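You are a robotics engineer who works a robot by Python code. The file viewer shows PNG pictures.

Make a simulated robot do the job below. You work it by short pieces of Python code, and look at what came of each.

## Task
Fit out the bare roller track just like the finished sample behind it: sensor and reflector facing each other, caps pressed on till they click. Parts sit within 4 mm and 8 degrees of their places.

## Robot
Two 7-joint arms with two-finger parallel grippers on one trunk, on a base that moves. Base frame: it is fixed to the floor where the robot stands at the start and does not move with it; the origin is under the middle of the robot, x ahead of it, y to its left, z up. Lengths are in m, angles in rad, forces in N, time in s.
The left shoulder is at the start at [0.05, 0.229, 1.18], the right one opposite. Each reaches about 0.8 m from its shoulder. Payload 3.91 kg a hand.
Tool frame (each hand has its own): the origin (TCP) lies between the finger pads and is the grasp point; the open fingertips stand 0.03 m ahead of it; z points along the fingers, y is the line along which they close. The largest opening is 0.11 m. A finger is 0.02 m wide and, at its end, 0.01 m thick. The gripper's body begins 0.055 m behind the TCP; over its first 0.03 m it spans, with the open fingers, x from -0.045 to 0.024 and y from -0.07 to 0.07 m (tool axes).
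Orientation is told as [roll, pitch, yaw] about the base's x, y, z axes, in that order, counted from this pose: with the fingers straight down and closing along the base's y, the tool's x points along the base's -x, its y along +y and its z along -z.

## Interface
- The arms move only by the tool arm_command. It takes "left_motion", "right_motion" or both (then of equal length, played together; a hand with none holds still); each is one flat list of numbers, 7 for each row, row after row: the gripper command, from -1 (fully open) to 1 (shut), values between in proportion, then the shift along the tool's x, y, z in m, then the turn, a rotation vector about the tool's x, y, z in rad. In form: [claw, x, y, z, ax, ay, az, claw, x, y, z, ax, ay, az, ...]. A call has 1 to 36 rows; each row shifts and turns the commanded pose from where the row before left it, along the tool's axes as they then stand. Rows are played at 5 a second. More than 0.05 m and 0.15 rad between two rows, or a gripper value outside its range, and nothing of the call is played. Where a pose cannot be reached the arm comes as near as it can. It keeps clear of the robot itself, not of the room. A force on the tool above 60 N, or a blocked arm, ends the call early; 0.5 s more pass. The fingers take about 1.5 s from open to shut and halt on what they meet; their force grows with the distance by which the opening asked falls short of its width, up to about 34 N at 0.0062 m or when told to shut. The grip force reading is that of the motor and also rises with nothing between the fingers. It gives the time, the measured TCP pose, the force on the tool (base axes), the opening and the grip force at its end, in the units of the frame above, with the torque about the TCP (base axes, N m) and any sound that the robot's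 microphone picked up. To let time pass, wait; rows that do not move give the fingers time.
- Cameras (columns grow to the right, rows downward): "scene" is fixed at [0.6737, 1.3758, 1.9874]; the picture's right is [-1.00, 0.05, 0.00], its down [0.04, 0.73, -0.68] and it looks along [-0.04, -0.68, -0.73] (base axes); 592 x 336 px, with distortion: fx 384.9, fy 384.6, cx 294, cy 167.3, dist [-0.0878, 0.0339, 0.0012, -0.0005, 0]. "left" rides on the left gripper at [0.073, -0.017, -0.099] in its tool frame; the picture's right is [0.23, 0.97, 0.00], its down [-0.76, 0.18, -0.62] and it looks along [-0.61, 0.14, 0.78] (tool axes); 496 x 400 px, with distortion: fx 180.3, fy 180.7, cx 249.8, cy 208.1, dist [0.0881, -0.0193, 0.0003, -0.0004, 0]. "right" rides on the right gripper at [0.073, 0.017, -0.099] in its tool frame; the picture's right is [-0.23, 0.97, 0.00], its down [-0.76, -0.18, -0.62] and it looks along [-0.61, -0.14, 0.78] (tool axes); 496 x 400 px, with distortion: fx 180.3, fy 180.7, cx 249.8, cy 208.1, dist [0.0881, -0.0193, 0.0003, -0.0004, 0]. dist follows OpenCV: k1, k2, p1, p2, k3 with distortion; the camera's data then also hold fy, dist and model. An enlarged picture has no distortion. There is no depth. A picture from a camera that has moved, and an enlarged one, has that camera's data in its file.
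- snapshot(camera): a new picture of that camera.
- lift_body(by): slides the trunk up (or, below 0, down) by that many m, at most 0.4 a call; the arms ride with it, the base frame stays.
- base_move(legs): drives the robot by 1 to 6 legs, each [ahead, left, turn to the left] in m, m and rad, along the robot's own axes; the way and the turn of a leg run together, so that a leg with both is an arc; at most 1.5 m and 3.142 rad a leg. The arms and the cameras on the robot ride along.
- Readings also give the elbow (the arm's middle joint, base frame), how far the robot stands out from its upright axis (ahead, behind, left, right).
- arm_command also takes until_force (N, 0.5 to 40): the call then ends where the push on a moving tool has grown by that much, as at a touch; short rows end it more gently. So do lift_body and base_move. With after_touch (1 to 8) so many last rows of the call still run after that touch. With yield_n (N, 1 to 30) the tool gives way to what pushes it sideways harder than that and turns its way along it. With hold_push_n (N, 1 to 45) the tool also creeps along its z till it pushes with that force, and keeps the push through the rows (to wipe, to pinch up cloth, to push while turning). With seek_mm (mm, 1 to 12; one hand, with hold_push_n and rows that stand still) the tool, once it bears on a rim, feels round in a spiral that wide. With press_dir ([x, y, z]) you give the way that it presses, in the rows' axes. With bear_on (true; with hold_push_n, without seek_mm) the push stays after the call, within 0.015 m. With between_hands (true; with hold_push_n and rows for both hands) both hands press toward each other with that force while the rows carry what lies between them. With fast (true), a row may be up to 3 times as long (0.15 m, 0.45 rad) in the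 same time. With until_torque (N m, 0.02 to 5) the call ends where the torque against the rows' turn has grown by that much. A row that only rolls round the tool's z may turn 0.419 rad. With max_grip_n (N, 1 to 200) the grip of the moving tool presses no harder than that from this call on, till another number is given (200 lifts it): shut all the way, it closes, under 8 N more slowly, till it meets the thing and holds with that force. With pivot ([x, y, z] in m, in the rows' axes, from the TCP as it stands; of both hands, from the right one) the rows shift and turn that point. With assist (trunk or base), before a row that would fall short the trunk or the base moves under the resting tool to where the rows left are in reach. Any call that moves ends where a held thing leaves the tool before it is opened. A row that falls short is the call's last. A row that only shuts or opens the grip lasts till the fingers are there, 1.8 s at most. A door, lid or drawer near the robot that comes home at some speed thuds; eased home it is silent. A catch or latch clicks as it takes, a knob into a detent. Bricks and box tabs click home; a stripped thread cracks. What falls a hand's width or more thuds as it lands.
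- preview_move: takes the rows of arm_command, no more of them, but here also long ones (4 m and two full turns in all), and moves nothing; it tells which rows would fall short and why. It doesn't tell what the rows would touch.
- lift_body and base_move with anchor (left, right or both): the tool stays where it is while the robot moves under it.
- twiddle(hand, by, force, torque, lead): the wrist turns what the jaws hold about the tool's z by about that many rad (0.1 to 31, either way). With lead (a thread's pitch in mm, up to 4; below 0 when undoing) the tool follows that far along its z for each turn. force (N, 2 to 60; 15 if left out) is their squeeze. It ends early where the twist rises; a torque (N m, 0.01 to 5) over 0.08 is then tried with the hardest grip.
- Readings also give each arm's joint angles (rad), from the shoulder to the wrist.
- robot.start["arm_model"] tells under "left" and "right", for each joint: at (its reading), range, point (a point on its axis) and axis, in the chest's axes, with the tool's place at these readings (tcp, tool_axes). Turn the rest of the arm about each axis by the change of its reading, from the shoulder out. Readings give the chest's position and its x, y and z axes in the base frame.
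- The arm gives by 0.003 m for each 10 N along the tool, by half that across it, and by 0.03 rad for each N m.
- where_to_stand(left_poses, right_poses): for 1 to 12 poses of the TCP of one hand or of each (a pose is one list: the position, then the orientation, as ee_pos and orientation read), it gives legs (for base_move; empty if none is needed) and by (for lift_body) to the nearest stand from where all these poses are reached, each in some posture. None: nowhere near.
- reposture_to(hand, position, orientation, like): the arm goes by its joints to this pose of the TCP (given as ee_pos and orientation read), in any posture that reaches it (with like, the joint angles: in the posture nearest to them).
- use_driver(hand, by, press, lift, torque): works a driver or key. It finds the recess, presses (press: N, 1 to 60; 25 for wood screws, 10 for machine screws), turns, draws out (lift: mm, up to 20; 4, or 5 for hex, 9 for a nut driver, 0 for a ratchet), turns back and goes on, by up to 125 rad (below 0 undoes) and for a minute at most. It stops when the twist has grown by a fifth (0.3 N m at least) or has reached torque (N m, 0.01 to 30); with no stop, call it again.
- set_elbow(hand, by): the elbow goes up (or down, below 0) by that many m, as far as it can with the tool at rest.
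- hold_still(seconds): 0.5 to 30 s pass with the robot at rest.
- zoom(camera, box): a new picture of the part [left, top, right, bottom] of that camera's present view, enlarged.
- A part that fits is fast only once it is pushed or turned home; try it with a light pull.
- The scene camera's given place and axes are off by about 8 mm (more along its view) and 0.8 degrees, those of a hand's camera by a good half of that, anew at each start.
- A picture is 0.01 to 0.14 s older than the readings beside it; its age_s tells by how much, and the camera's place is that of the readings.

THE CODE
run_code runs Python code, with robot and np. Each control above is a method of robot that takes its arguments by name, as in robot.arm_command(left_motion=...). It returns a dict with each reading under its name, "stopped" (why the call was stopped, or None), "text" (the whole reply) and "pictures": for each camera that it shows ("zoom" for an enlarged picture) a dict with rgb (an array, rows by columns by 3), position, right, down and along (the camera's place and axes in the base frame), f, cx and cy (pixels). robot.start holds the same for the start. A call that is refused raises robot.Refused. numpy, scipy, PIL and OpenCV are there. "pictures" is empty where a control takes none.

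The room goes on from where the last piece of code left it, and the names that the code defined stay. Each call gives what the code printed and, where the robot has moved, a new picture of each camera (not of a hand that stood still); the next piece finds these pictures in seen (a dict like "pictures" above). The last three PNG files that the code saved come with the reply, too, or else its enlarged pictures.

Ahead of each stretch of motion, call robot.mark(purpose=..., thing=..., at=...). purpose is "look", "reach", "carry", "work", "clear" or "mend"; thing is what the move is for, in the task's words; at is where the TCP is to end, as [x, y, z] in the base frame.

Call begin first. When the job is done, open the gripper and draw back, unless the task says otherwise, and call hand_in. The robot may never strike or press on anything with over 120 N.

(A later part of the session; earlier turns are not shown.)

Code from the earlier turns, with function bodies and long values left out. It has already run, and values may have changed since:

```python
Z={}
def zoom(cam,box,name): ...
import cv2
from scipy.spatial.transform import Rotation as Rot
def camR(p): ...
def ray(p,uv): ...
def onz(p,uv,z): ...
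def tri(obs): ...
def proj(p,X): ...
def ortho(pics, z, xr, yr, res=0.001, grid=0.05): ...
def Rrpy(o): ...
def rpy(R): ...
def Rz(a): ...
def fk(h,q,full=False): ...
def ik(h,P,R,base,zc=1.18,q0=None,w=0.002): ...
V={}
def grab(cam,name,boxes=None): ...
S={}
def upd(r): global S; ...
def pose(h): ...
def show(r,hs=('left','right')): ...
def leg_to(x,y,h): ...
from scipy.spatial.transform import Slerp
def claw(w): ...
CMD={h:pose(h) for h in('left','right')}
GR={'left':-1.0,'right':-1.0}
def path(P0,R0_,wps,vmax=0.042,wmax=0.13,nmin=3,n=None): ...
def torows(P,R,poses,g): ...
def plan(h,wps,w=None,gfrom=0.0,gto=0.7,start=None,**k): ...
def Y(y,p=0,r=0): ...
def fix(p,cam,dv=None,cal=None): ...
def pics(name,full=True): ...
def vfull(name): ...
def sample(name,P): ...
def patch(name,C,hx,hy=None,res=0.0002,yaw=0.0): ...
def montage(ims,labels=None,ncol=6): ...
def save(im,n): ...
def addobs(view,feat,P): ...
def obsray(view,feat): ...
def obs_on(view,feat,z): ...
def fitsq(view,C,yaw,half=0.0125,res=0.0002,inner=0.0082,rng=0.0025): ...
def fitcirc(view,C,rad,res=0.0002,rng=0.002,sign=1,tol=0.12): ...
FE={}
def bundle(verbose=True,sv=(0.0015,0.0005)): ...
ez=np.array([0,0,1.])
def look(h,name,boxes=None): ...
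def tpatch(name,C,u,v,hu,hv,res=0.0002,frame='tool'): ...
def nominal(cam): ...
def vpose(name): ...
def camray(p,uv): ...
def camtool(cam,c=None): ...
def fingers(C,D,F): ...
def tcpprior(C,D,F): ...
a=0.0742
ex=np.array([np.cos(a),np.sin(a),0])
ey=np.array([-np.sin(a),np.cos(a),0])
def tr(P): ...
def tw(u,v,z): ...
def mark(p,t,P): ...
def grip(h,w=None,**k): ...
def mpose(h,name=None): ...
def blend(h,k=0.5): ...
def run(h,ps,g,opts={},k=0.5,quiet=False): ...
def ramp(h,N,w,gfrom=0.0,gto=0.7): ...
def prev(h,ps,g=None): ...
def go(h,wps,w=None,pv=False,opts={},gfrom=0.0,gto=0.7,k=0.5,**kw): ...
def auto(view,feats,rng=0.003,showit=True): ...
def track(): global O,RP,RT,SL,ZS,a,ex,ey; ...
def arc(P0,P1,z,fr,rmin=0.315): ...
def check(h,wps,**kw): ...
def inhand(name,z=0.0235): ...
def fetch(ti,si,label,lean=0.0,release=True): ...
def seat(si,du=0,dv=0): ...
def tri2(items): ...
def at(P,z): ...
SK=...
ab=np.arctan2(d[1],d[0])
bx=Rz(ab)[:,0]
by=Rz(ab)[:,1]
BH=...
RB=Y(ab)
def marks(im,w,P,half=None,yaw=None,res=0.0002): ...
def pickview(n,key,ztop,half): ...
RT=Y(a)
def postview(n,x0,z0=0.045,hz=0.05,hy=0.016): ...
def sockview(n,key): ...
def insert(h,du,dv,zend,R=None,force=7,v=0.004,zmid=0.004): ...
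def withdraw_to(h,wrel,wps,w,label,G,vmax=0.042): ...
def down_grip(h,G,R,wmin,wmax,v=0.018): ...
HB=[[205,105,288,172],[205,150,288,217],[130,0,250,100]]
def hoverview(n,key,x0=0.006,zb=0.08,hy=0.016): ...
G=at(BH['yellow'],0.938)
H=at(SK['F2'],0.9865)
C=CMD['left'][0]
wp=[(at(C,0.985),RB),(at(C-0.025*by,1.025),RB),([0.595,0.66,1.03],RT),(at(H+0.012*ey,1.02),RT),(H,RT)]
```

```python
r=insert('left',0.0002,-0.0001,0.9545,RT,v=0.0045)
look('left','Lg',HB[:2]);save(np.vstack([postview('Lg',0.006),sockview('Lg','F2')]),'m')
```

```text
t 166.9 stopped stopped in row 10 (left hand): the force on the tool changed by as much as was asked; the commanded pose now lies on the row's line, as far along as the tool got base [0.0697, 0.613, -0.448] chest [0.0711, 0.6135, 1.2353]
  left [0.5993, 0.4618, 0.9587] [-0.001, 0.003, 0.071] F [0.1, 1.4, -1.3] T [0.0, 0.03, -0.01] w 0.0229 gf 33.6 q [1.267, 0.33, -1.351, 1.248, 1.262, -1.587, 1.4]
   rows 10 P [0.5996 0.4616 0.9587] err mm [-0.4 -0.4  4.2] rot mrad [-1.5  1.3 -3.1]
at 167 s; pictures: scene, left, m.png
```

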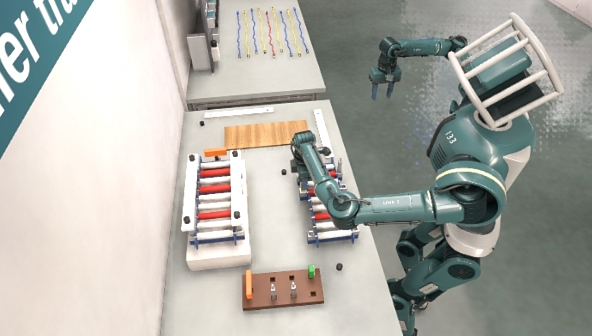

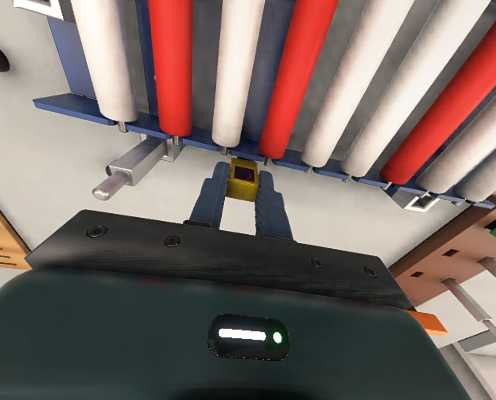

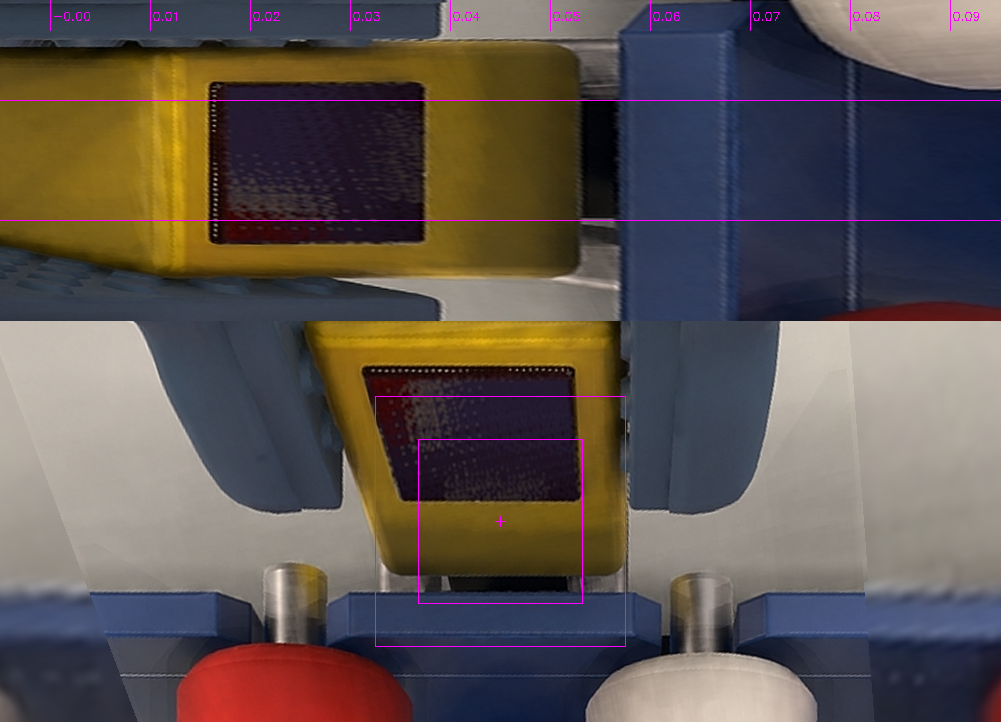

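```python
C=CMD['left'][0];G=at(BH['green'],0.938)
withdraw_to('left',0.04,[(at(C,0.995),RT),(at(C+0.04*ey,1.015),RT),(at(G-0.04*by,1.01),RB),(at(G,0.985),RB)],0.04,'reflector (green)',G)
down_grip('left',G,RB,0.02,0.026)
RF=Y(a-np.pi)
H=at(SK['N2'],0.9865);C=CMD['left'][0]
mark('carry','reflector (green)',at(H,0.958))
wp=[(at(C,0.985),RB),(at(C-0.02*by-0.005*bx,1.025),Y(ab-0.25)),([0.55,0.67,1.035],Y(-1.2)),([0.49,0.55,1.035],Y(-2.2)),(at(H+0.008*ey,1.02),RF),(H,RF)]
check('left',wp,wmax=0.14);go('left',wp,wmax=0.14)
hoverview('Lh','N2',zb=0.073)
```

```text
t 167.4 stopped None base [0.0697, 0.613, -0.448] chest [0.0711, 0.6135, 1.2353]
  left [0.5992, 0.4618, 0.9586] [-0.001, 0.003, 0.071] F [-0.8, 0.7, -0.7] T [0.01, -0.01, 0.02] w 0.0396 gf 0.2 q [1.267, 0.33, -1.351, 1.248, 1.262, -1.587, 1.4]
t 170.3 stopped None base [0.0697, 0.613, -0.448] chest [0.0709, 0.6143, 1.2349]
  left [0.5971, 0.7955, 0.9869] [0.002, -0.002, 0.045] F [-0.5, 1.1, -0.6] T [0.01, -0.02, 0.0] w 0.0396 gf 0.0 q [1.093, 1.346, -1.21, 1.902, 1.438, -1.504, 1.031]
   rows 12 P [0.5973 0.7947 0.9864] err mm [-0.5  0.9  1.4] rot mrad [ 2.9 -0.9  0.9]
t 172.2 stopped None base [0.0697, 0.613, -0.448] chest [0.0704, 0.6129, 1.2354]
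  left [0.5995, 0.794, 0.9388] [0.003, -0.002, 0.045] F [-0.2, 1.0, 1.1] T [0.07, -0.02, -0.03] w 0.0229 gf 33.8 q [1.044, 1.314, -1.304, 1.854, 1.375, -1.377, 1.031]
   rows 6 P [0.5989 0.7935 0.9384] err mm [ 1.  -0.2  0.4] rot mrad [ 3.2 -0.8  0.5]
t 178.0 stopped None base [0.0697, 0.613, -0.448] chest [0.0704, 0.6129, 1.2356]
  left [0.4522, 0.4503, 0.9859] [0.0, -0.004, -3.064] F [0.0, -0.3, -0.2] T [-0.01, 0.03, 0.01] w 0.0229 gf 34.1 q [1.302, 0.321, -1.445, 1.733, 1.328, -1.648, -1.232]
   rows 27 P [0.4522 0.4502 0.9865] err mm [ 1.9 -0.6 -0. ] rot mrad [-0.7  3.3  3.1]
by camera: hand minus socket (u,v) mm [ 1.6 -0.9  9.6] [ 0.0009 -0.0027 -3.064 ]
at 178 s; pictures: scene, left, m.png
```

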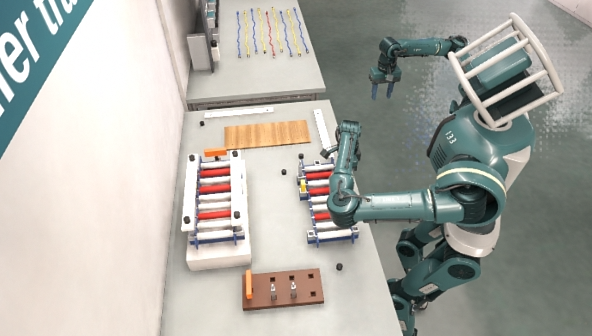

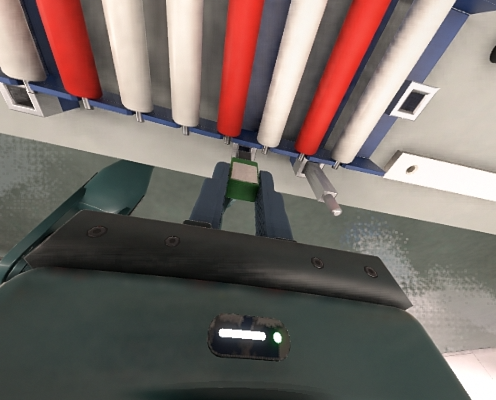

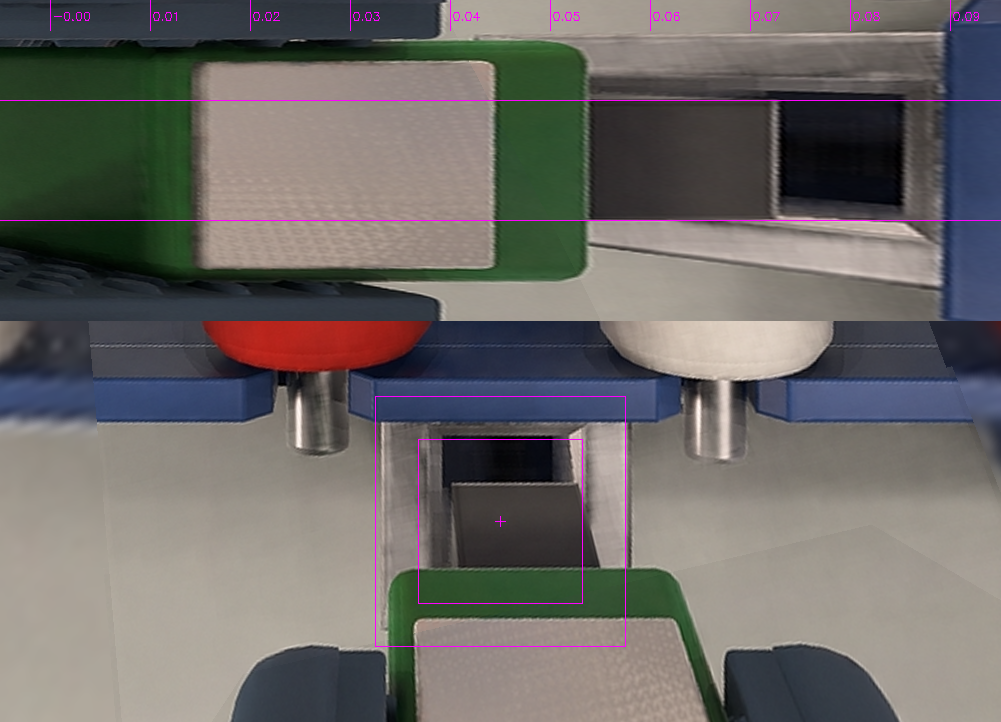

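```python
r=insert('left',-0.0002,-0.0002,0.9545,RF,v=0.0045)
look('left','Li',HB[:2]);save(np.vstack([postview('Li',0.006),sockview('Li','N2')]),'m')
```

```text
t 180.7 stopped stopped in row 10 (left hand): the force on the tool changed by as much as was asked; the commanded pose now lies on the row's line, as far along as the tool got base [0.0697, 0.613, -0.448] chest [0.0703, 0.6129, 1.2358]
  left [0.4515, 0.4499, 0.9563] [0.0, -0.004, -3.062] F [-0.5, 0.5, 2.3] T [-0.02, -0.02, -0.01] w 0.0229 gf 33.9 q [1.255, 0.319, -1.478, 1.71, 1.276, -1.602, -1.246]
   rows 10 P [0.4518 0.4503 0.957 ] err mm [ 0.3 -0.4  2.5] rot mrad [0.3 3.5 4.5]
at 181 s; pictures: scene, left, m.png
```

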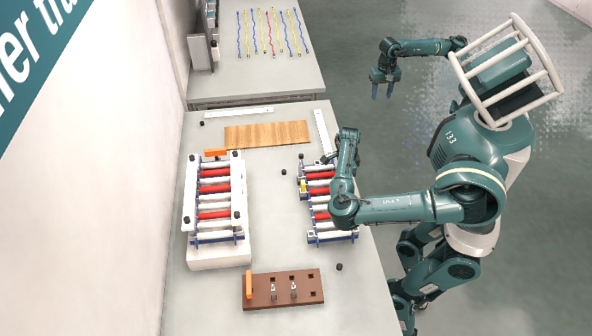

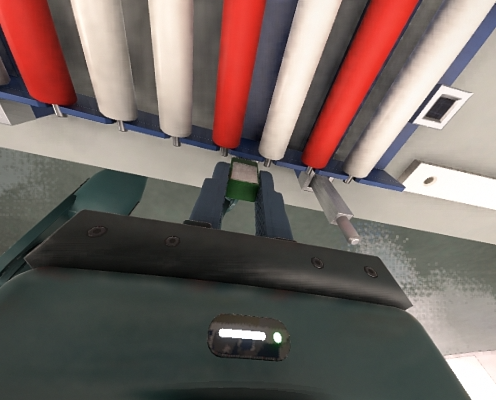

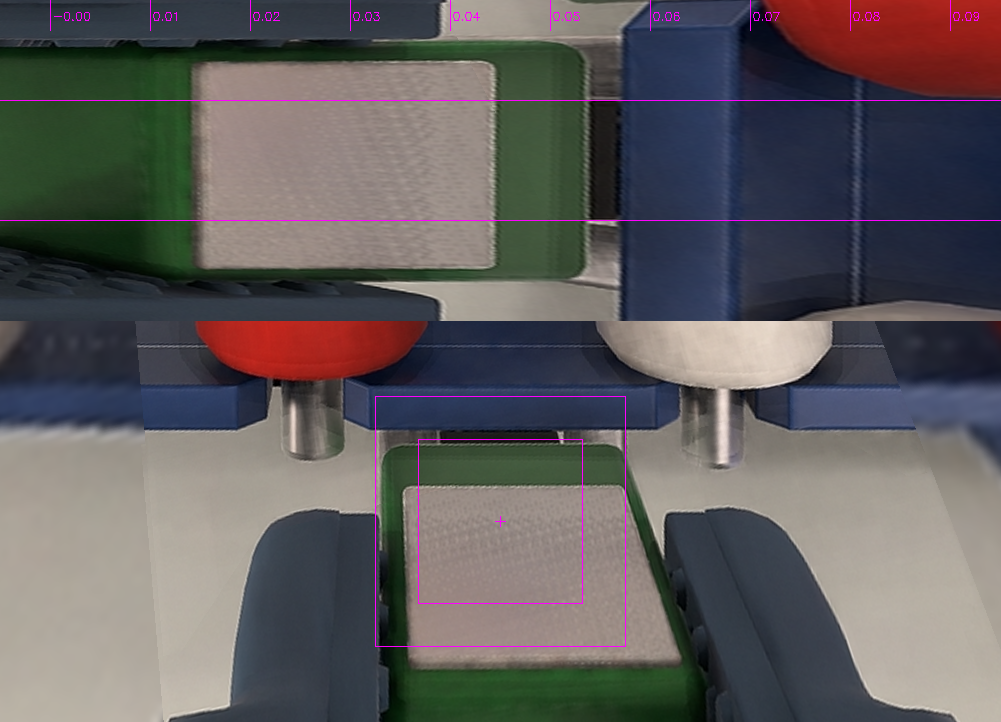

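```python
C=CMD['left'][0];G=at(BH['stop'],0.942);RS=Y(ab-np.pi/2)
withdraw_to('left',0.04,[(at(C,0.995),RF),(at(C+0.04*ey+0.025*ex,1.03),Y(a-np.pi+0.15)),([0.62,0.70,1.04],Y(-2.1)),(at(G-0.035*bx-0.015*by,1.025),RS),(at(G,0.99),RS)],0.032,'end stop (orange)',G)
look('left','Lj',[[190,90,300,230]])
im,w=patch('Lj',at(BH['stop'],0.9345),0.02,0.05,res=0.0001,yaw=ab);marks(im,w,at(BH['stop'],0.9345),(0.008,0.04),res=0.0001);save(im,'m')
P,R=vpose('Lj');print(P,R.T@(BH['stop']-P))
```

```text
t 181.3 stopped None base [0.0697, 0.613, -0.448] chest [0.0704, 0.6129, 1.2359]
  left [0.4514, 0.4499, 0.9563] [0.0, -0.004, -3.062] F [-0.3, -0.1, 0.7] T [-0.02, 0.0, -0.01] w 0.0399 gf 0.0 q [1.255, 0.319, -1.478, 1.712, 1.276, -1.602, -1.246]
t 185.3 stopped None base [0.0697, 0.613, -0.448] chest [0.0704, 0.6129, 1.2356]
  left [0.7852, 0.832, 0.9921] [0.006, 0.0, -1.529] F [0.9, 0.4, -0.5] T [0.01, -0.01, 0.01] w 0.0323 gf 0.1 q [1.307, 0.89, -1.222, 0.829, 1.353, -1.559, -1.173]
   rows 17 P [0.7861 0.8317 0.9913] err mm [-0.3 -0.4  1.3] rot mrad [ 1.1 -5.  -1.9]
[0.787  0.8315 0.9904] [ 0.0005 -0.001   0.1114]
at 185 s; pictures: scene, left, m.png
```

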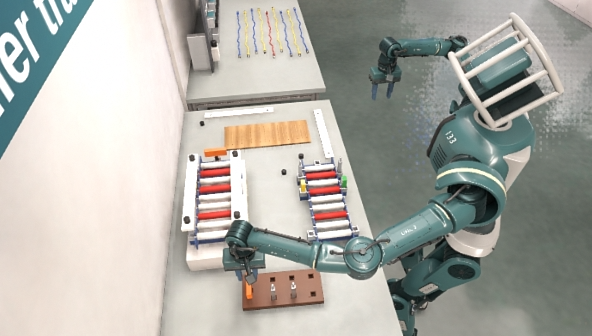

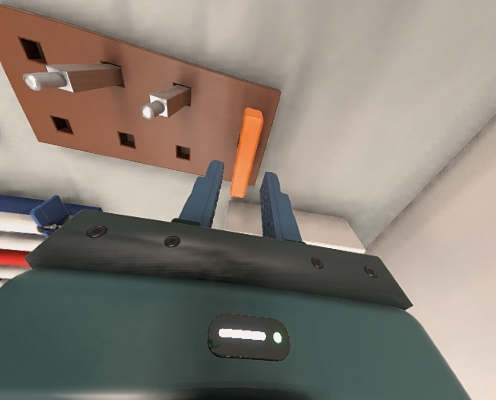

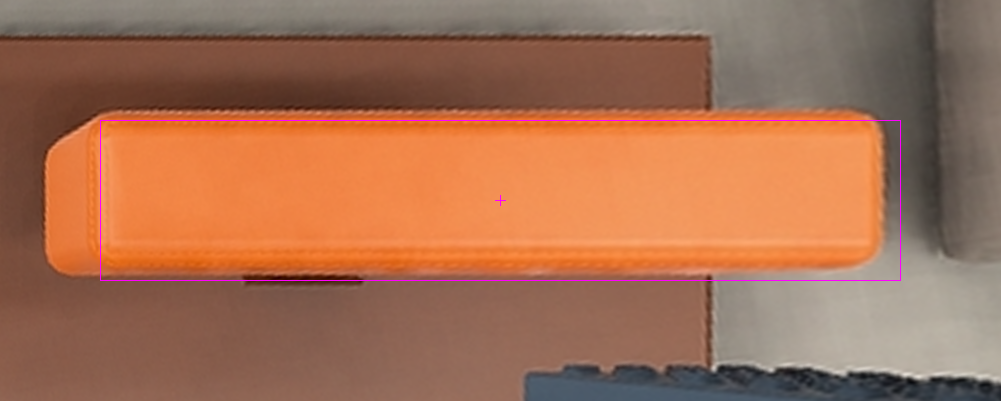

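```python
C=CMD['left'][0];G=at(C+0.0015*by+0.0002*bx,0.942)
down_grip('left',G,RS,0.013,0.018)
H=at(SK['E'],0.9915);C=CMD['left'][0]
mark('carry','end stop (orange)',at(H,0.961))
wp=[(at(C,0.985),RS),(at(C-0.01*bx-0.01*by,1.05),RS),([0.68,0.72,1.075],Y(-1.9)),([0.57,0.50,1.075],Y(-2.7)),(at(H+0.01*ey,1.04),RF),(H,RF)]
check('left',wp);go('left',wp)
look('left','Lk',[[190,90,300,230],[205,105,288,172],[100,20,224,120],[150,100,250,200]])
im,wl=tpatch('Lk',[0,0,0.0078],[1,0,0],[0,1,0],0.05,0.016,res=0.0001)
cv2.rectangle(im,(100,80),(900,240),(255,0,255),1)
im2,w=patch('Lk',tw(0,-0.18,ZS),0.05,0.05,res=0.0001,yaw=a);marks(im2,w,SK['E'],0.0125,res=0.0001)
save(np.vstack([im,im2[150:850]]),'m')
P,R=vpose('Lk');print(np.round((tr(P+R@np.array([0,0,0.077]))-tr(SK['E']))*1000,1),rpy(R))
```

```text
t 187.3 stopped None base [0.0697, 0.613, -0.448] chest [0.0705, 0.6129, 1.2356]
  left [0.7851, 0.8325, 0.9439] [0.006, 0.0, -1.529] F [-0.5, -0.3, -0.3] T [-0.02, -0.01, -0.02] w 0.0148 gf 33.7 q [1.223, 0.855, -1.213, 0.766, 1.349, -1.466, -1.204]
   rows 6 P [0.7854 0.8327 0.9436] err mm [-1.  -0.8  1.6] rot mrad [ 0.2 -4.1 -3.3]
t 189.2 stopped stopped in row 8 (left hand): the held thing left the tool; the commanded pose is now the measured one base [0.0698, 0.6131, -0.448] chest [0.0718, 0.6142, 1.2365]
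  left [0.7399, 0.7869, 1.0686] [0.006, 0.001, -1.698] F [0.1, -0.4, -0.3] T [-0.01, 0.01, -0.01] w 0.0 gf 25.3 q [1.389, 0.99, -1.192, 1.211, 1.391, -1.742, -1.068]
   rows 22 P [0.7403 0.786  1.0677] err mm [205.3 462.2  76.2] rot mrad [  -3.6   -5.9 1368.8]
[238.3 443.9  86.9] [ 0.0075  0.0015 -1.701 ]
at 190 s; pictures: scene, left, m.png
```

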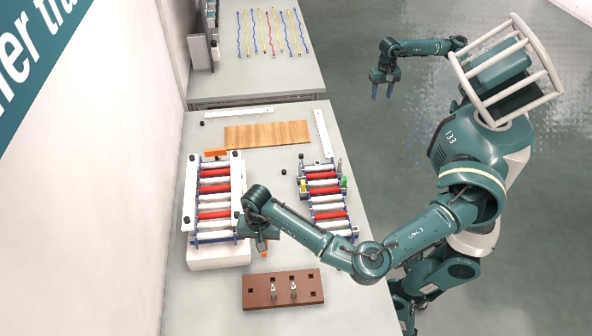

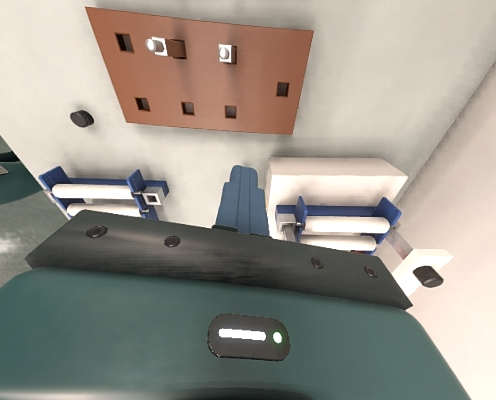

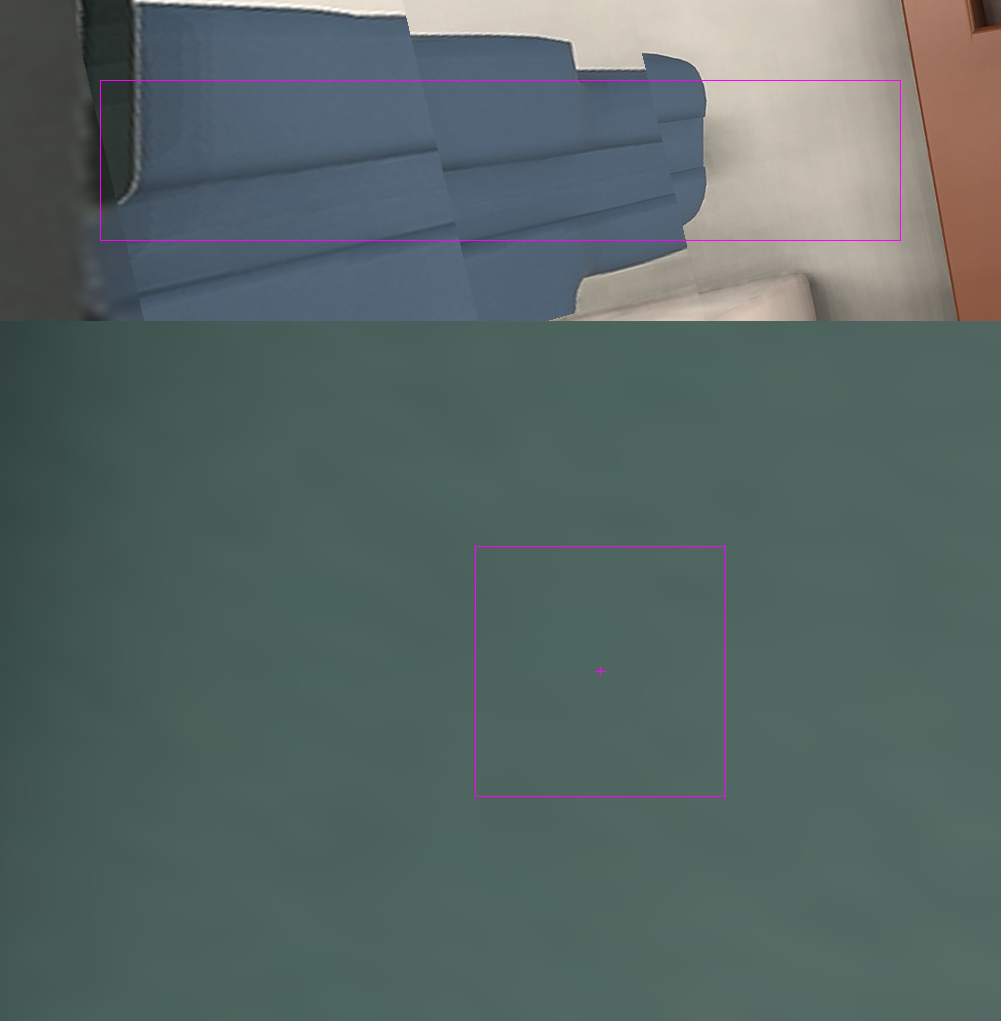

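```python
print(S['text'])
zoom('scene',[225,220,323,276],'s_d1');zoom('scene',[230,245,340,315],'s_d2');zoom('left',[190,130,300,240],'l_d')
```

```text
time_s: 189.2
left_ee_pos: [0.7399, 0.7869, 1.0686]
left_orientation: [0.006, 0.001, -1.698]
left_contact_force: [0.1, -0.4, -0.3]
left_wrist_torque: [-0.01, 0.01, -0.01]
left_grip_width: 0.0
left_finger_force: 25.3
left_joint angles: [1.389, 0.99, -1.192, 1.211, 1.391, -1.742, -1.068]
left_elbow: [0.4878, 0.9456, 1.2085]
right_ee_pos: [0.2755, 0.1541, 1.1092]
right_orientation: [0.0, -0.004, -1.447]
right_contact_force: [0.9, 0.4, -1.1]
right_wrist_torque: [-0.02, 0.02, -0.03]
right_grip_width: 0.0504
right_finger_force: 0.0
right_joint angles: [1.67, 1.285, -1.468, 2.049, -1.456, 1.731, -1.367]
right_elbow: [-0.0137, 0.0772, 1.2496]
left joints allow a turn about the tool's z of: [1.92, -4.014]
trunk travel left (down, up): [-0.457, 0.046]
robot x, y, heading: [0.0698, 0.6131, -0.448]
stands out: [0.59, 0.295, 0.544, 0.583]
chest position: [0.0718, 0.6142, 1.2365]
chest axes: [[0.9026, -0.4305, -0.0005], [0.4305, 0.9026, -0.0013], [0.001, 0.0009, 1.0]]
stopped in row 8 (left hand): the held thing left the tool; the commanded pose is now the measured one
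s_d1 (335, 592, 3) {'position': array([0.6737, 1.3758, 1.9874]), 'right': array([-0.9987,  0.0518,  0.    ]), 'down': array([ 0.0379,  0.7309, -0.6814]), 'along': array([-0.0353, -0.6805, -0.7319]), 'f': 2266.7, 'cx': 414.9, 'cy': -311.3, 'age_s': 0.025}
s_d2 (335, 592, 3) {'position': array([0.6737, 1.3758, 1.9874]), 'right': array([-0.9987,  0.0518,  0.    ]), 'down': array([ 0.0379,  0.7309, -0.6814]), 'along': array([-0.0353, -0.6805, -0.7319]), 'f': 1794.7, 'cx': 338.4, 'cy': -363.7, 'age_s': 0.025}
l_d (394, 496, 3) {'position': array([0.733 , 0.8598, 1.1669]), 'right': array([0.9947, 0.1026, 0.0075]), 'down': array([ 0.0755, -0.7783,  0.6234]), 'along': array([ 0.0698, -0.6196, -0.7819]), 'f': 654.8, 'cx': 264.9, 'cy': 278.8, 'age_s': 0.056}
at 190 s; pictures: s_d1.png, s_d2.png, l_d.png
```

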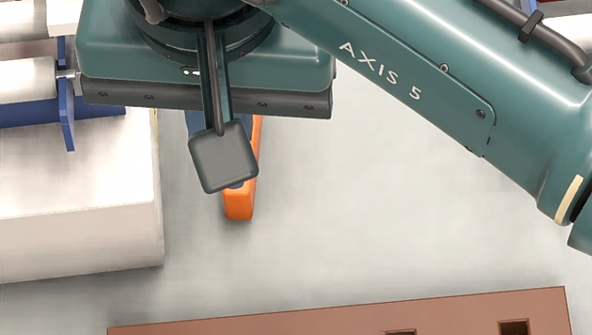

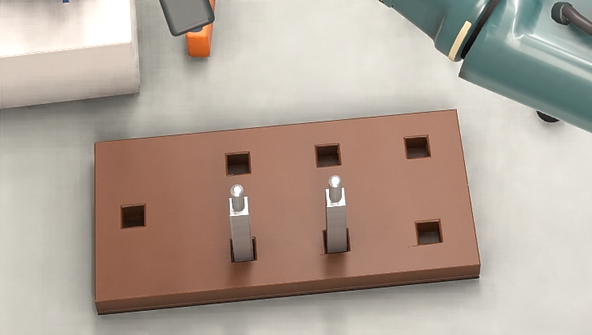

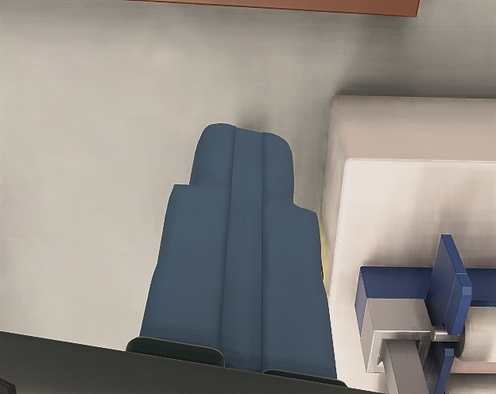

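```python
print(onz(fix(Z['s_d1'],'scene'),(238,219),0.859))
mark('mend','end stop (orange)',CMD['left'][0])
grip('left',0.06)
look('left','Lm',[[190,130,300,240],[205,150,288,230]])
zoom('left',[205,150,288,230],'l_d');zoom('scene',[225,220,323,276],'s_d1')
```

```text
[0.7457 0.7055 0.859 ]
t 190.7 stopped None base [0.0697, 0.613, -0.448] chest [0.0697, 0.614, 1.2357]
  left [0.7406, 0.7856, 1.0685] [0.006, 0.003, -1.698] F [0.2, -0.7, -0.2] T [0.02, 0.0, 0.01] w 0.0604 gf 0.1 q [1.389, 0.99, -1.192, 1.21, 1.391, -1.74, -1.068]
l_d (394, 496, 3) {'position': array([0.7329, 0.8597, 1.167 ]), 'right': array([0.9947, 0.1026, 0.0076]), 'down': array([ 0.0755, -0.7785,  0.6232]), 'along': array([ 0.0699, -0.6193, -0.7821]), 'f': 896.5, 'cx': 264.0, 'cy': 285.5, 'age_s': 0.041}
s_d1 (335, 592, 3) {'position': array([0.6737, 1.3758, 1.9874]), 'right': array([-0.9987,  0.0518,  0.    ]), 'down': array([ 0.0379,  0.7309, -0.6814]), 'along': array([-0.0353, -0.6805, -0.7319]), 'f': 2266.7, 'cx': 414.9, 'cy': -311.3, 'age_s': 0.043}
at 191 s; pictures: scene, left, l_d.png, s_d1.png
```

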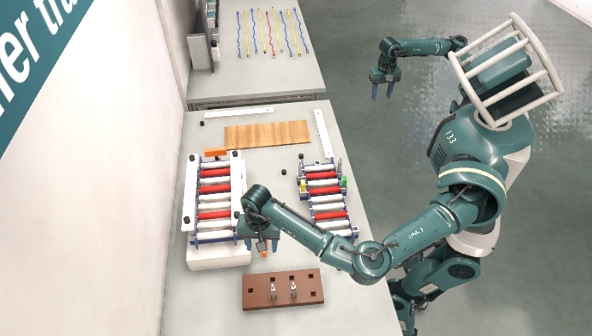

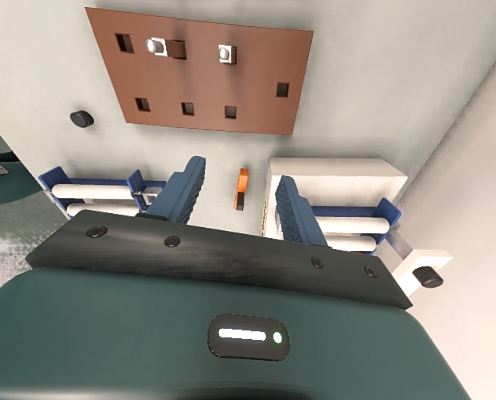

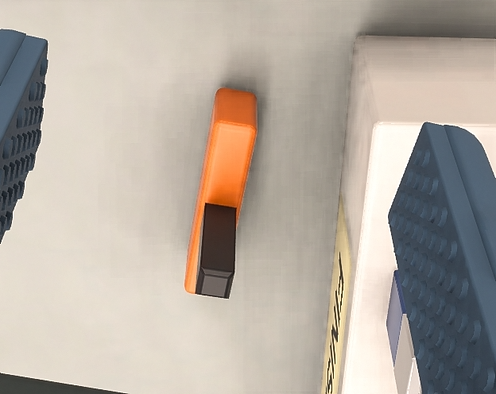

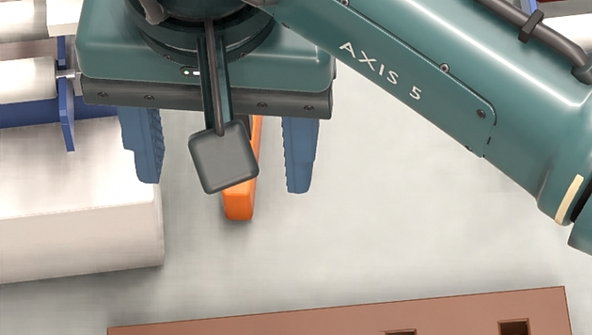

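```python
V['Lm']['tiles']+=[Z['l_d']]+[robot.zoom(camera='left',box=b)['pictures']['zoom'] for b in([30,0,154,100],[130,0,254,100],[220,10,344,110],[100,70,224,170],[220,70,344,170],[260,170,384,270])]
ims=[]
for z,hx in((0.859,0.03),(0.889,0.03),(0.9285,0.03)):
    im,w=patch('Lm',[0.742,0.665,z],hx,0.065,res=0.00012);ims.append(im[100:400])
save(np.vstack(ims),'m');print(w(0,100),ims[0].shape)
ims=[];WC={}
for f in('k1','k2','k3','k4'):
    im,w_=patch('Lm',FE[f],0.0135,res=0.00015,yaw=a);cv2.circle(im,(90,90),1,(255,0,255),-1);ims.append(im);WC[f]=w_
save(montage(ims,None,4),'m2')
# sample: near cap at the left end, from the fixed camera's first views
im,ws=patch('S',[0.86,0.62,1.012],0.13,0.12,res=0.0004,yaw=0);save(im,'m3')
```

```text
[0.76   0.73   0.9285] (300, 1084, 3)
at 191 s; pictures: m.png, m2.png, m3.png
```

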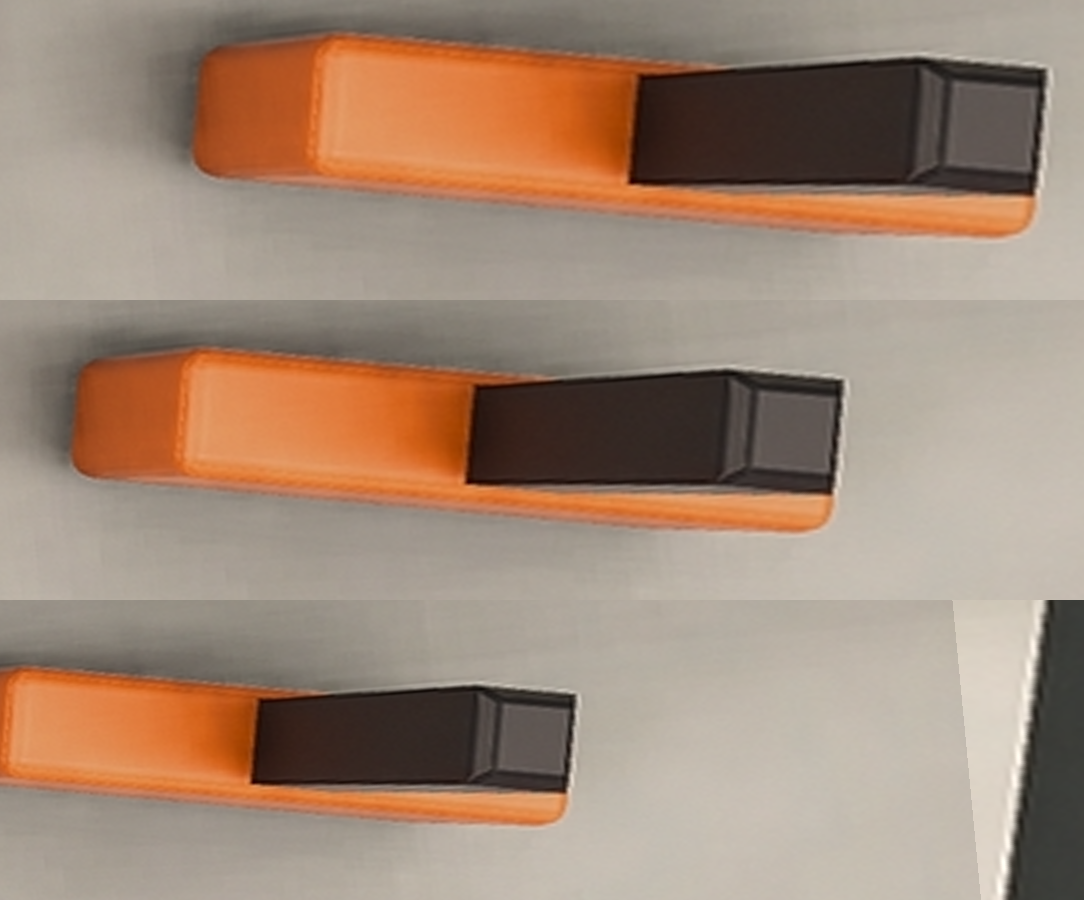

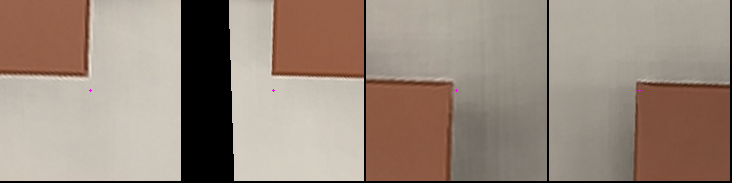

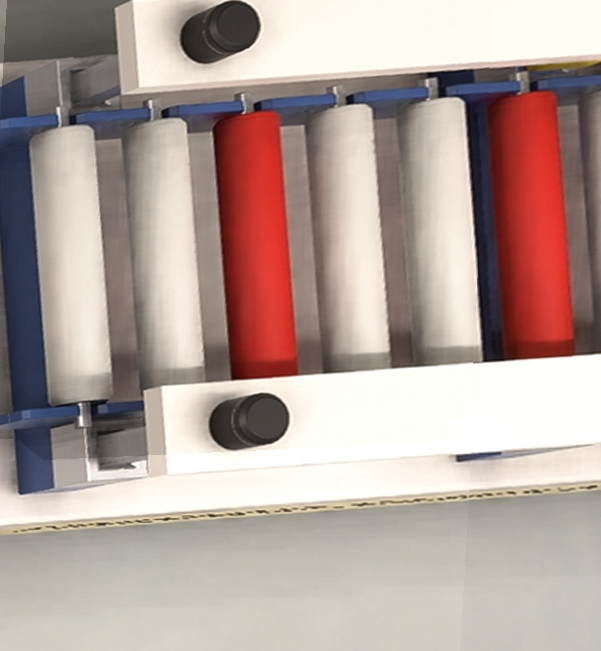

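```python
ys=-0.081
Rpart=Rz(ys)@np.array([[0,1,0],[1,0,0],[0,0,-1]]).T   # columns px,py,pz (upside down)
print(np.linalg.det(Rpart))
Ppart=np.array([0.7425,0.6663,0.9285])
RL=Y(ys,-0.35);GL=Ppart-0.012*ez-0.018*RL[:,2]
TLp=(RL.T@(Ppart-GL),RL.T@Rpart)   # part in left tool
print(GL,TLp)
basep=S['robot x, y, heading']
qL=np.array(S['left_joint angles']);qR=np.array(S['right_joint angles'])
def handover(M,psi,tilt):
    """pz points along heading psi (to the robot's right), tilted up by tilt"""
    pz=np.array([np.cos(psi)*np.cos(tilt),np.sin(psi)*np.cos(tilt),np.sin(tilt)])
    best=None
    for s in(1,-1):
        px=s*np.array([-np.sin(psi),np.cos(psi),0]);Rp=np.array([px,np.cross(pz,px),pz]).T
        Rl=Rp@TLp[1].T
        if Rl[2,0]>0: best=(Rp,Rl)
    Rp,Rl=best;Pp=np.array(M)-0.035*pz;Pl=Pp-Rl@TLp[0]
    xr=Rp[:,0]*(-1 if Rp[0,0]>0 else 1);zr=-pz;Rr=np.array([xr,np.cross(zr,xr),zr]).T;Pr=Pp+0.077*pz
    return (Pl,Rl),(Pr,Rr),(Pp,Rp)
def follow(h,q,ps):
    out=[]
    for P,R in ps:
        q,e=ik(h,P,R,basep,1.235,q0=q,w=0.003);out.append((q,e))
    return out
for M,psi,tilt in(([0.50,0.45,1.12],-1.85,0.0),([0.53,0.47,1.11],-1.8,0.17),([0.50,0.45,1.12],-2.0,0.17)):
    (Pl,Rl),(Pr,Rr),_=handover(M,psi,tilt)
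    ps=path(GL,RL,[(GL+0.1*ez-0.04*ex,RL),([0.62,0.6,1.13],Slerp([0,1],Rot.from_matrix([RL,Rl]))(0.55).as_matrix()),(Pl,Rl)])
    q0,_=ik('left',GL,RL,basep,1.235,q0=np.r_[qL[:6],0.4]);o=follow('left',q0,ps)
    print(M,psi,tilt,'L',len(ps),np.round(q0,2));[print('    ',np.round(q,2),round(e,4)) for q,e in o[4::4]+o[-1:]]
    ps=path(*pose('right'),[(Pr-0.05*Rr[:,2],Rr),(Pr,Rr)]);o=follow('right',qR,ps);print('  R',len(ps));[print('    ',np.round(q,2),round(e,4)) for q,e in o[4::4]+o[-1:]]
    ps=path(Pr,Rr,[(Pr-0.04*Rr[:,2],Rr),(at(SK['E'],1.06),RT),(at(SK['E'],0.99),RT)]);o=follow('right',o[-1][0],ps);print('  R2',len(ps));[print('    ',np.round(q,2),round(e,4)) for q,e in o[4::4]+o[-1:]]
```

```text
1.0
[0.7363 0.6668 0.9334] (array([-0.0041,  0.    ,  0.0067]), array([[ 0.    , -0.9394,  0.3429],
       [ 1.    ,  0.    ,  0.    ],
       [-0.    ,  0.3429,  0.9394]]))
[0.5, 0.45, 1.12] -1.85 0.0 L 20 [ 1.11  0.84 -1.25  1.41  0.99 -1.28  0.95]
     [ 1.26  0.94 -1.13  1.66  1.21 -1.59  1.11] 0.0
     [ 1.3   0.89 -0.98  1.54  1.6  -1.71  1.42] 0.0
     [ 1.18  0.9  -0.86  1.59  1.89 -1.54  1.81] 0.0
     [ 0.95  0.91 -0.81  1.84  2.   -1.07  2.22] 0.0
     [ 0.87  0.89 -0.83  1.95  1.95 -0.84  2.4 ] 0.0
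  R 18
     [ 1.58  1.29 -1.41  1.93 -1.26  1.39 -1.74] 0.0
     [ 1.39  1.21 -1.34  1.82 -0.92  1.07 -2.22] 0.0
     [ 1.12  0.95 -1.17  1.67 -0.58  0.97 -2.77] 0.0
     [ 0.93  0.6  -0.99  1.55 -0.62  0.99 -2.96] 0.0
     [ 0.94  0.58 -1.    1.55 -0.63  0.97 -2.96] 0.0
  R2 17
     [ 1.15  0.66 -1.09  1.46 -0.81  1.2  -2.86] 0.0
     [ 1.44  0.52 -1.3   1.31 -1.14  1.42 -2.77] 0.0
     [ 1.6   0.31 -1.54  1.22 -1.45  1.55 -2.73] 0.0
     [ 1.51  0.26 -1.66  1.2  -1.59  1.46 -2.72] 0.0
     [ 1.51  0.26 -1.66  1.2  -1.59  1.46 -2.72] 0.0
[0.53, 0.47, 1.11] -1.8 0.17 L 21 [ 1.11  0.84 -1.25  1.41  0.99 -1.28  0.95]
     [ 1.26  0.94 -1.13  1.66  1.21 -1.58  1.1 ] 0.0
     [ 1.28  0.91 -0.97  1.55  1.62 -1.68  1.37] 0.0
     [ 1.16  0.92 -0.85  1.56  1.93 -1.52  1.7 ] 0.0
     [ 0.9   0.95 -0.76  1.74  2.14 -1.1   1.97] 0.0
     [ 0.7   0.92 -0.74  1.87  2.2  -0.75  2.08] 0.0
     [ 0.7   0.92 -0.74  1.87  2.2  -0.75  2.08] 0.0
  R 17
     [ 1.58  1.19 -1.39  1.85 -1.27  1.43 -1.75] 0.0
     [ 1.39  1.02 -1.28  1.69 -1.    1.16 -2.21] 0.0
     [ 1.16  0.71 -1.12  1.5  -0.75  1.09 -2.71] 0.0
     [ 1.1   0.48 -1.11  1.41 -0.74  1.03 -2.86] 0.0
     [ 1.1   0.48 -1.11  1.41 -0.74  1.03 -2.86] 0.0
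  R2 16
     [ 1.31  0.55 -1.2   1.32 -0.88  1.27 -2.81] 0.0
     [ 1.54  0.43 -1.41  1.22 -1.18  1.46 -2.78] 0.0
     [ 1.64  0.27 -1.65  1.22 -1.49  1.54 -2.72] 0.0
     [ 1.54  0.26 -1.7   1.2  -1.55  1.43 -2.72] 0.0
[0.5, 0.45, 1.12] -2.0 0.17 L 21 [ 1.11  0.84 -1.25  1.41  0.99 -1.28  0.95]
     [ 1.26  0.94 -1.14  1.66  1.2  -1.59  1.08] 0.0
     [ 1.31  0.87 -0.99  1.49  1.62 -1.74  1.3 ] 0.0
     [ 1.2   0.85 -0.88  1.46  1.95 -1.65  1.61] 0.0
     [ 0.97  0.85 -0.79  1.64  2.18 -1.28  1.9 ] 0.0
     [ 0.79  0.81 -0.78  1.78  2.23 -0.95  2.03] 0.0
     [ 0.79  0.81 -0.78  1.78  2.23 -0.95  2.03] 0.0
  R 17
     [ 1.61  1.32 -1.4   1.99 -1.28  1.41 -1.7 ] 0.0
     [ 1.45  1.25 -1.35  1.95 -1.02  1.03 -2.09] 0.0
     [ 1.18  0.98 -1.2   1.84 -0.73  0.8  -2.62] 0.0
     [ 1.11  0.72 -1.2   1.75 -0.73  0.7  -2.76] 0.0
     [ 1.11  0.72 -1.2   1.75 -0.73  0.7  -2.76] 0.0
  R2 16
     [ 1.34  0.77 -1.29  1.64 -0.87  1.03 -2.68] 0.0
     [ 1.59  0.53 -1.49  1.37 -1.15  1.35 -2.69] 0.0
     [ 1.69  0.26 -1.72  1.22 -1.43  1.5  -2.72] 0.0
     [ 1.58  0.25 -1.77  1.2  -1.49  1.39 -2.72] 0.0
at 191 s; pictures: none, as the robot has not moved
```

```python
mark('mend','end stop (orange), picked up again by its stem',GL)
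Hh=GL-0.045*RL[:,2]
wp=[([0.715,0.73,1.06],Y(-0.8,-0.2)),(GL-0.10*RL[:,2],RL),(Hh,RL)]
check('left',wp);go('left',wp,w=0.034)
look('left','Ln',[[190,100,300,200],[205,110,288,180],[280,60,404,180],[130,20,254,120]])
ims=[]
for z in(0.886,0.9285):
    im,w=patch('Ln',at(Ppart,z),0.018,0.05,res=0.0001,yaw=ys);marks(im,w,at(Ppart,z),(0.008,0.04) if z<0.9 else 0.006,res=0.0001);ims.append(im)
save(np.vstack(ims),'m');P,R=vpose('Ln');print(P-Hh,R.T@(Ppart-P))
```

```text
t 194.6 stopped None base [0.0697, 0.613, -0.448] chest [0.0708, 0.6138, 1.237]
  left [0.7207, 0.6678, 0.9757] [0.001, -0.35, -0.079] F [0.6, -0.4, -0.1] T [0.02, -0.03, 0.01] w 0.034 gf 0.0 q [1.14, 0.888, -1.204, 1.538, 1.014, -1.388, 0.988]
   rows 17 P [0.7212 0.6673 0.9763] err mm [ 0.3 -0.7  0.6] rot mrad [ 1.  -0.1  2.3]
[ 0.0008 -0.0012  0.0012] [-0.0029  0.001   0.0525]
at 195 s; pictures: scene, left, m.png
```

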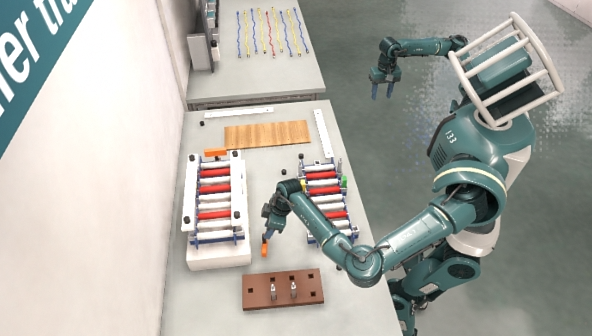

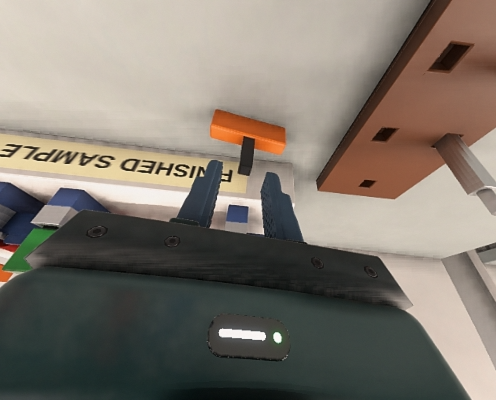

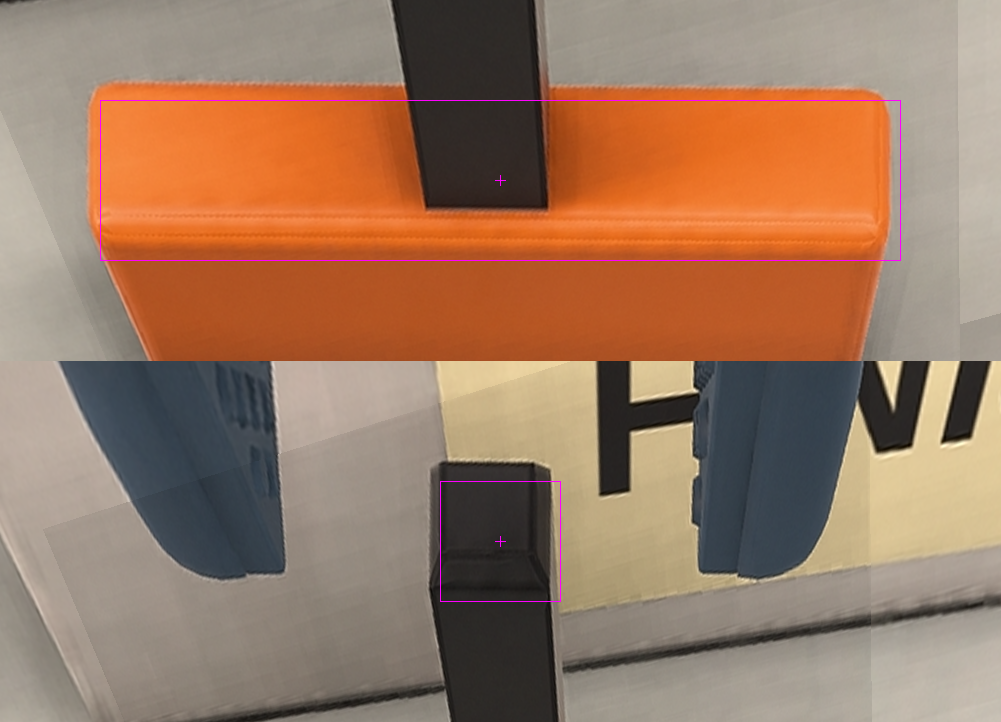

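```python
C=CMD['left'][0];G=C+0.045*RL[:,2]+0.002*RL[:,1]+0.0013*ez
down_grip('left',G,RL,0.009,0.013,v=0.012)
look('left','Lo',[[190,100,300,230],[205,130,288,210]])
save(V['Lo']['tiles'][0]['rgb'],'m')
M=[0.50,0.46,1.12]
(Pl,Rl),(Pr,Rr),(Pp,Rp)=handover(M,-1.95,0.2)
C=CMD['left'][0]
wpL=[(C+0.04*ez-0.004*ex,RL),(C+0.12*ez-0.04*ex,Slerp([0,1],Rot.from_matrix([RL,Rl]))(0.12).as_matrix()),([0.61,0.59,1.12],Slerp([0,1],Rot.from_matrix([RL,Rl]))(0.58).as_matrix()),(Pl,Rl)]
wpR=[([0.38,0.22,1.14],Slerp([0,1],Rot.from_matrix([CMD['right'][1],Rr]))(0.6).as_matrix()),(Pr-0.07*Rr[:,2],Rr)]
psL=path(*CMD['left'],wpL,vmax=0.03,wmax=0.11);psR=path(*CMD['right'],wpR,n=len(psL));print(len(psL),len(psR),Pl,Pr)
print(robot.preview_move(left_motion=torows(*CMD['left'],psL,1.0),right_motion=torows(*CMD['right'],psR,claw(0.04)))['text'])
```

```text
t 196.6 stopped None base [0.0697, 0.613, -0.448] chest [0.0709, 0.6138, 1.2369]
  left [0.7359, 0.6677, 0.9348] [0.002, -0.346, -0.081] F [0.2, 0.0, -0.3] T [0.0, 0.0, 0.03] w 0.0109 gf 34.1 q [1.086, 0.838, -1.216, 1.412, 0.979, -1.292, 0.941]
   rows 7 P [0.737  0.6665 0.9358] err mm [ 0.4 -1.9  0.8] rot mrad [1.7 2.8 0.2]
24 24 [0.5149 0.4975 1.1181] [0.4848 0.4218 1.1283]
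every row is in reach
at 197 s; pictures: scene, left, m.png
```

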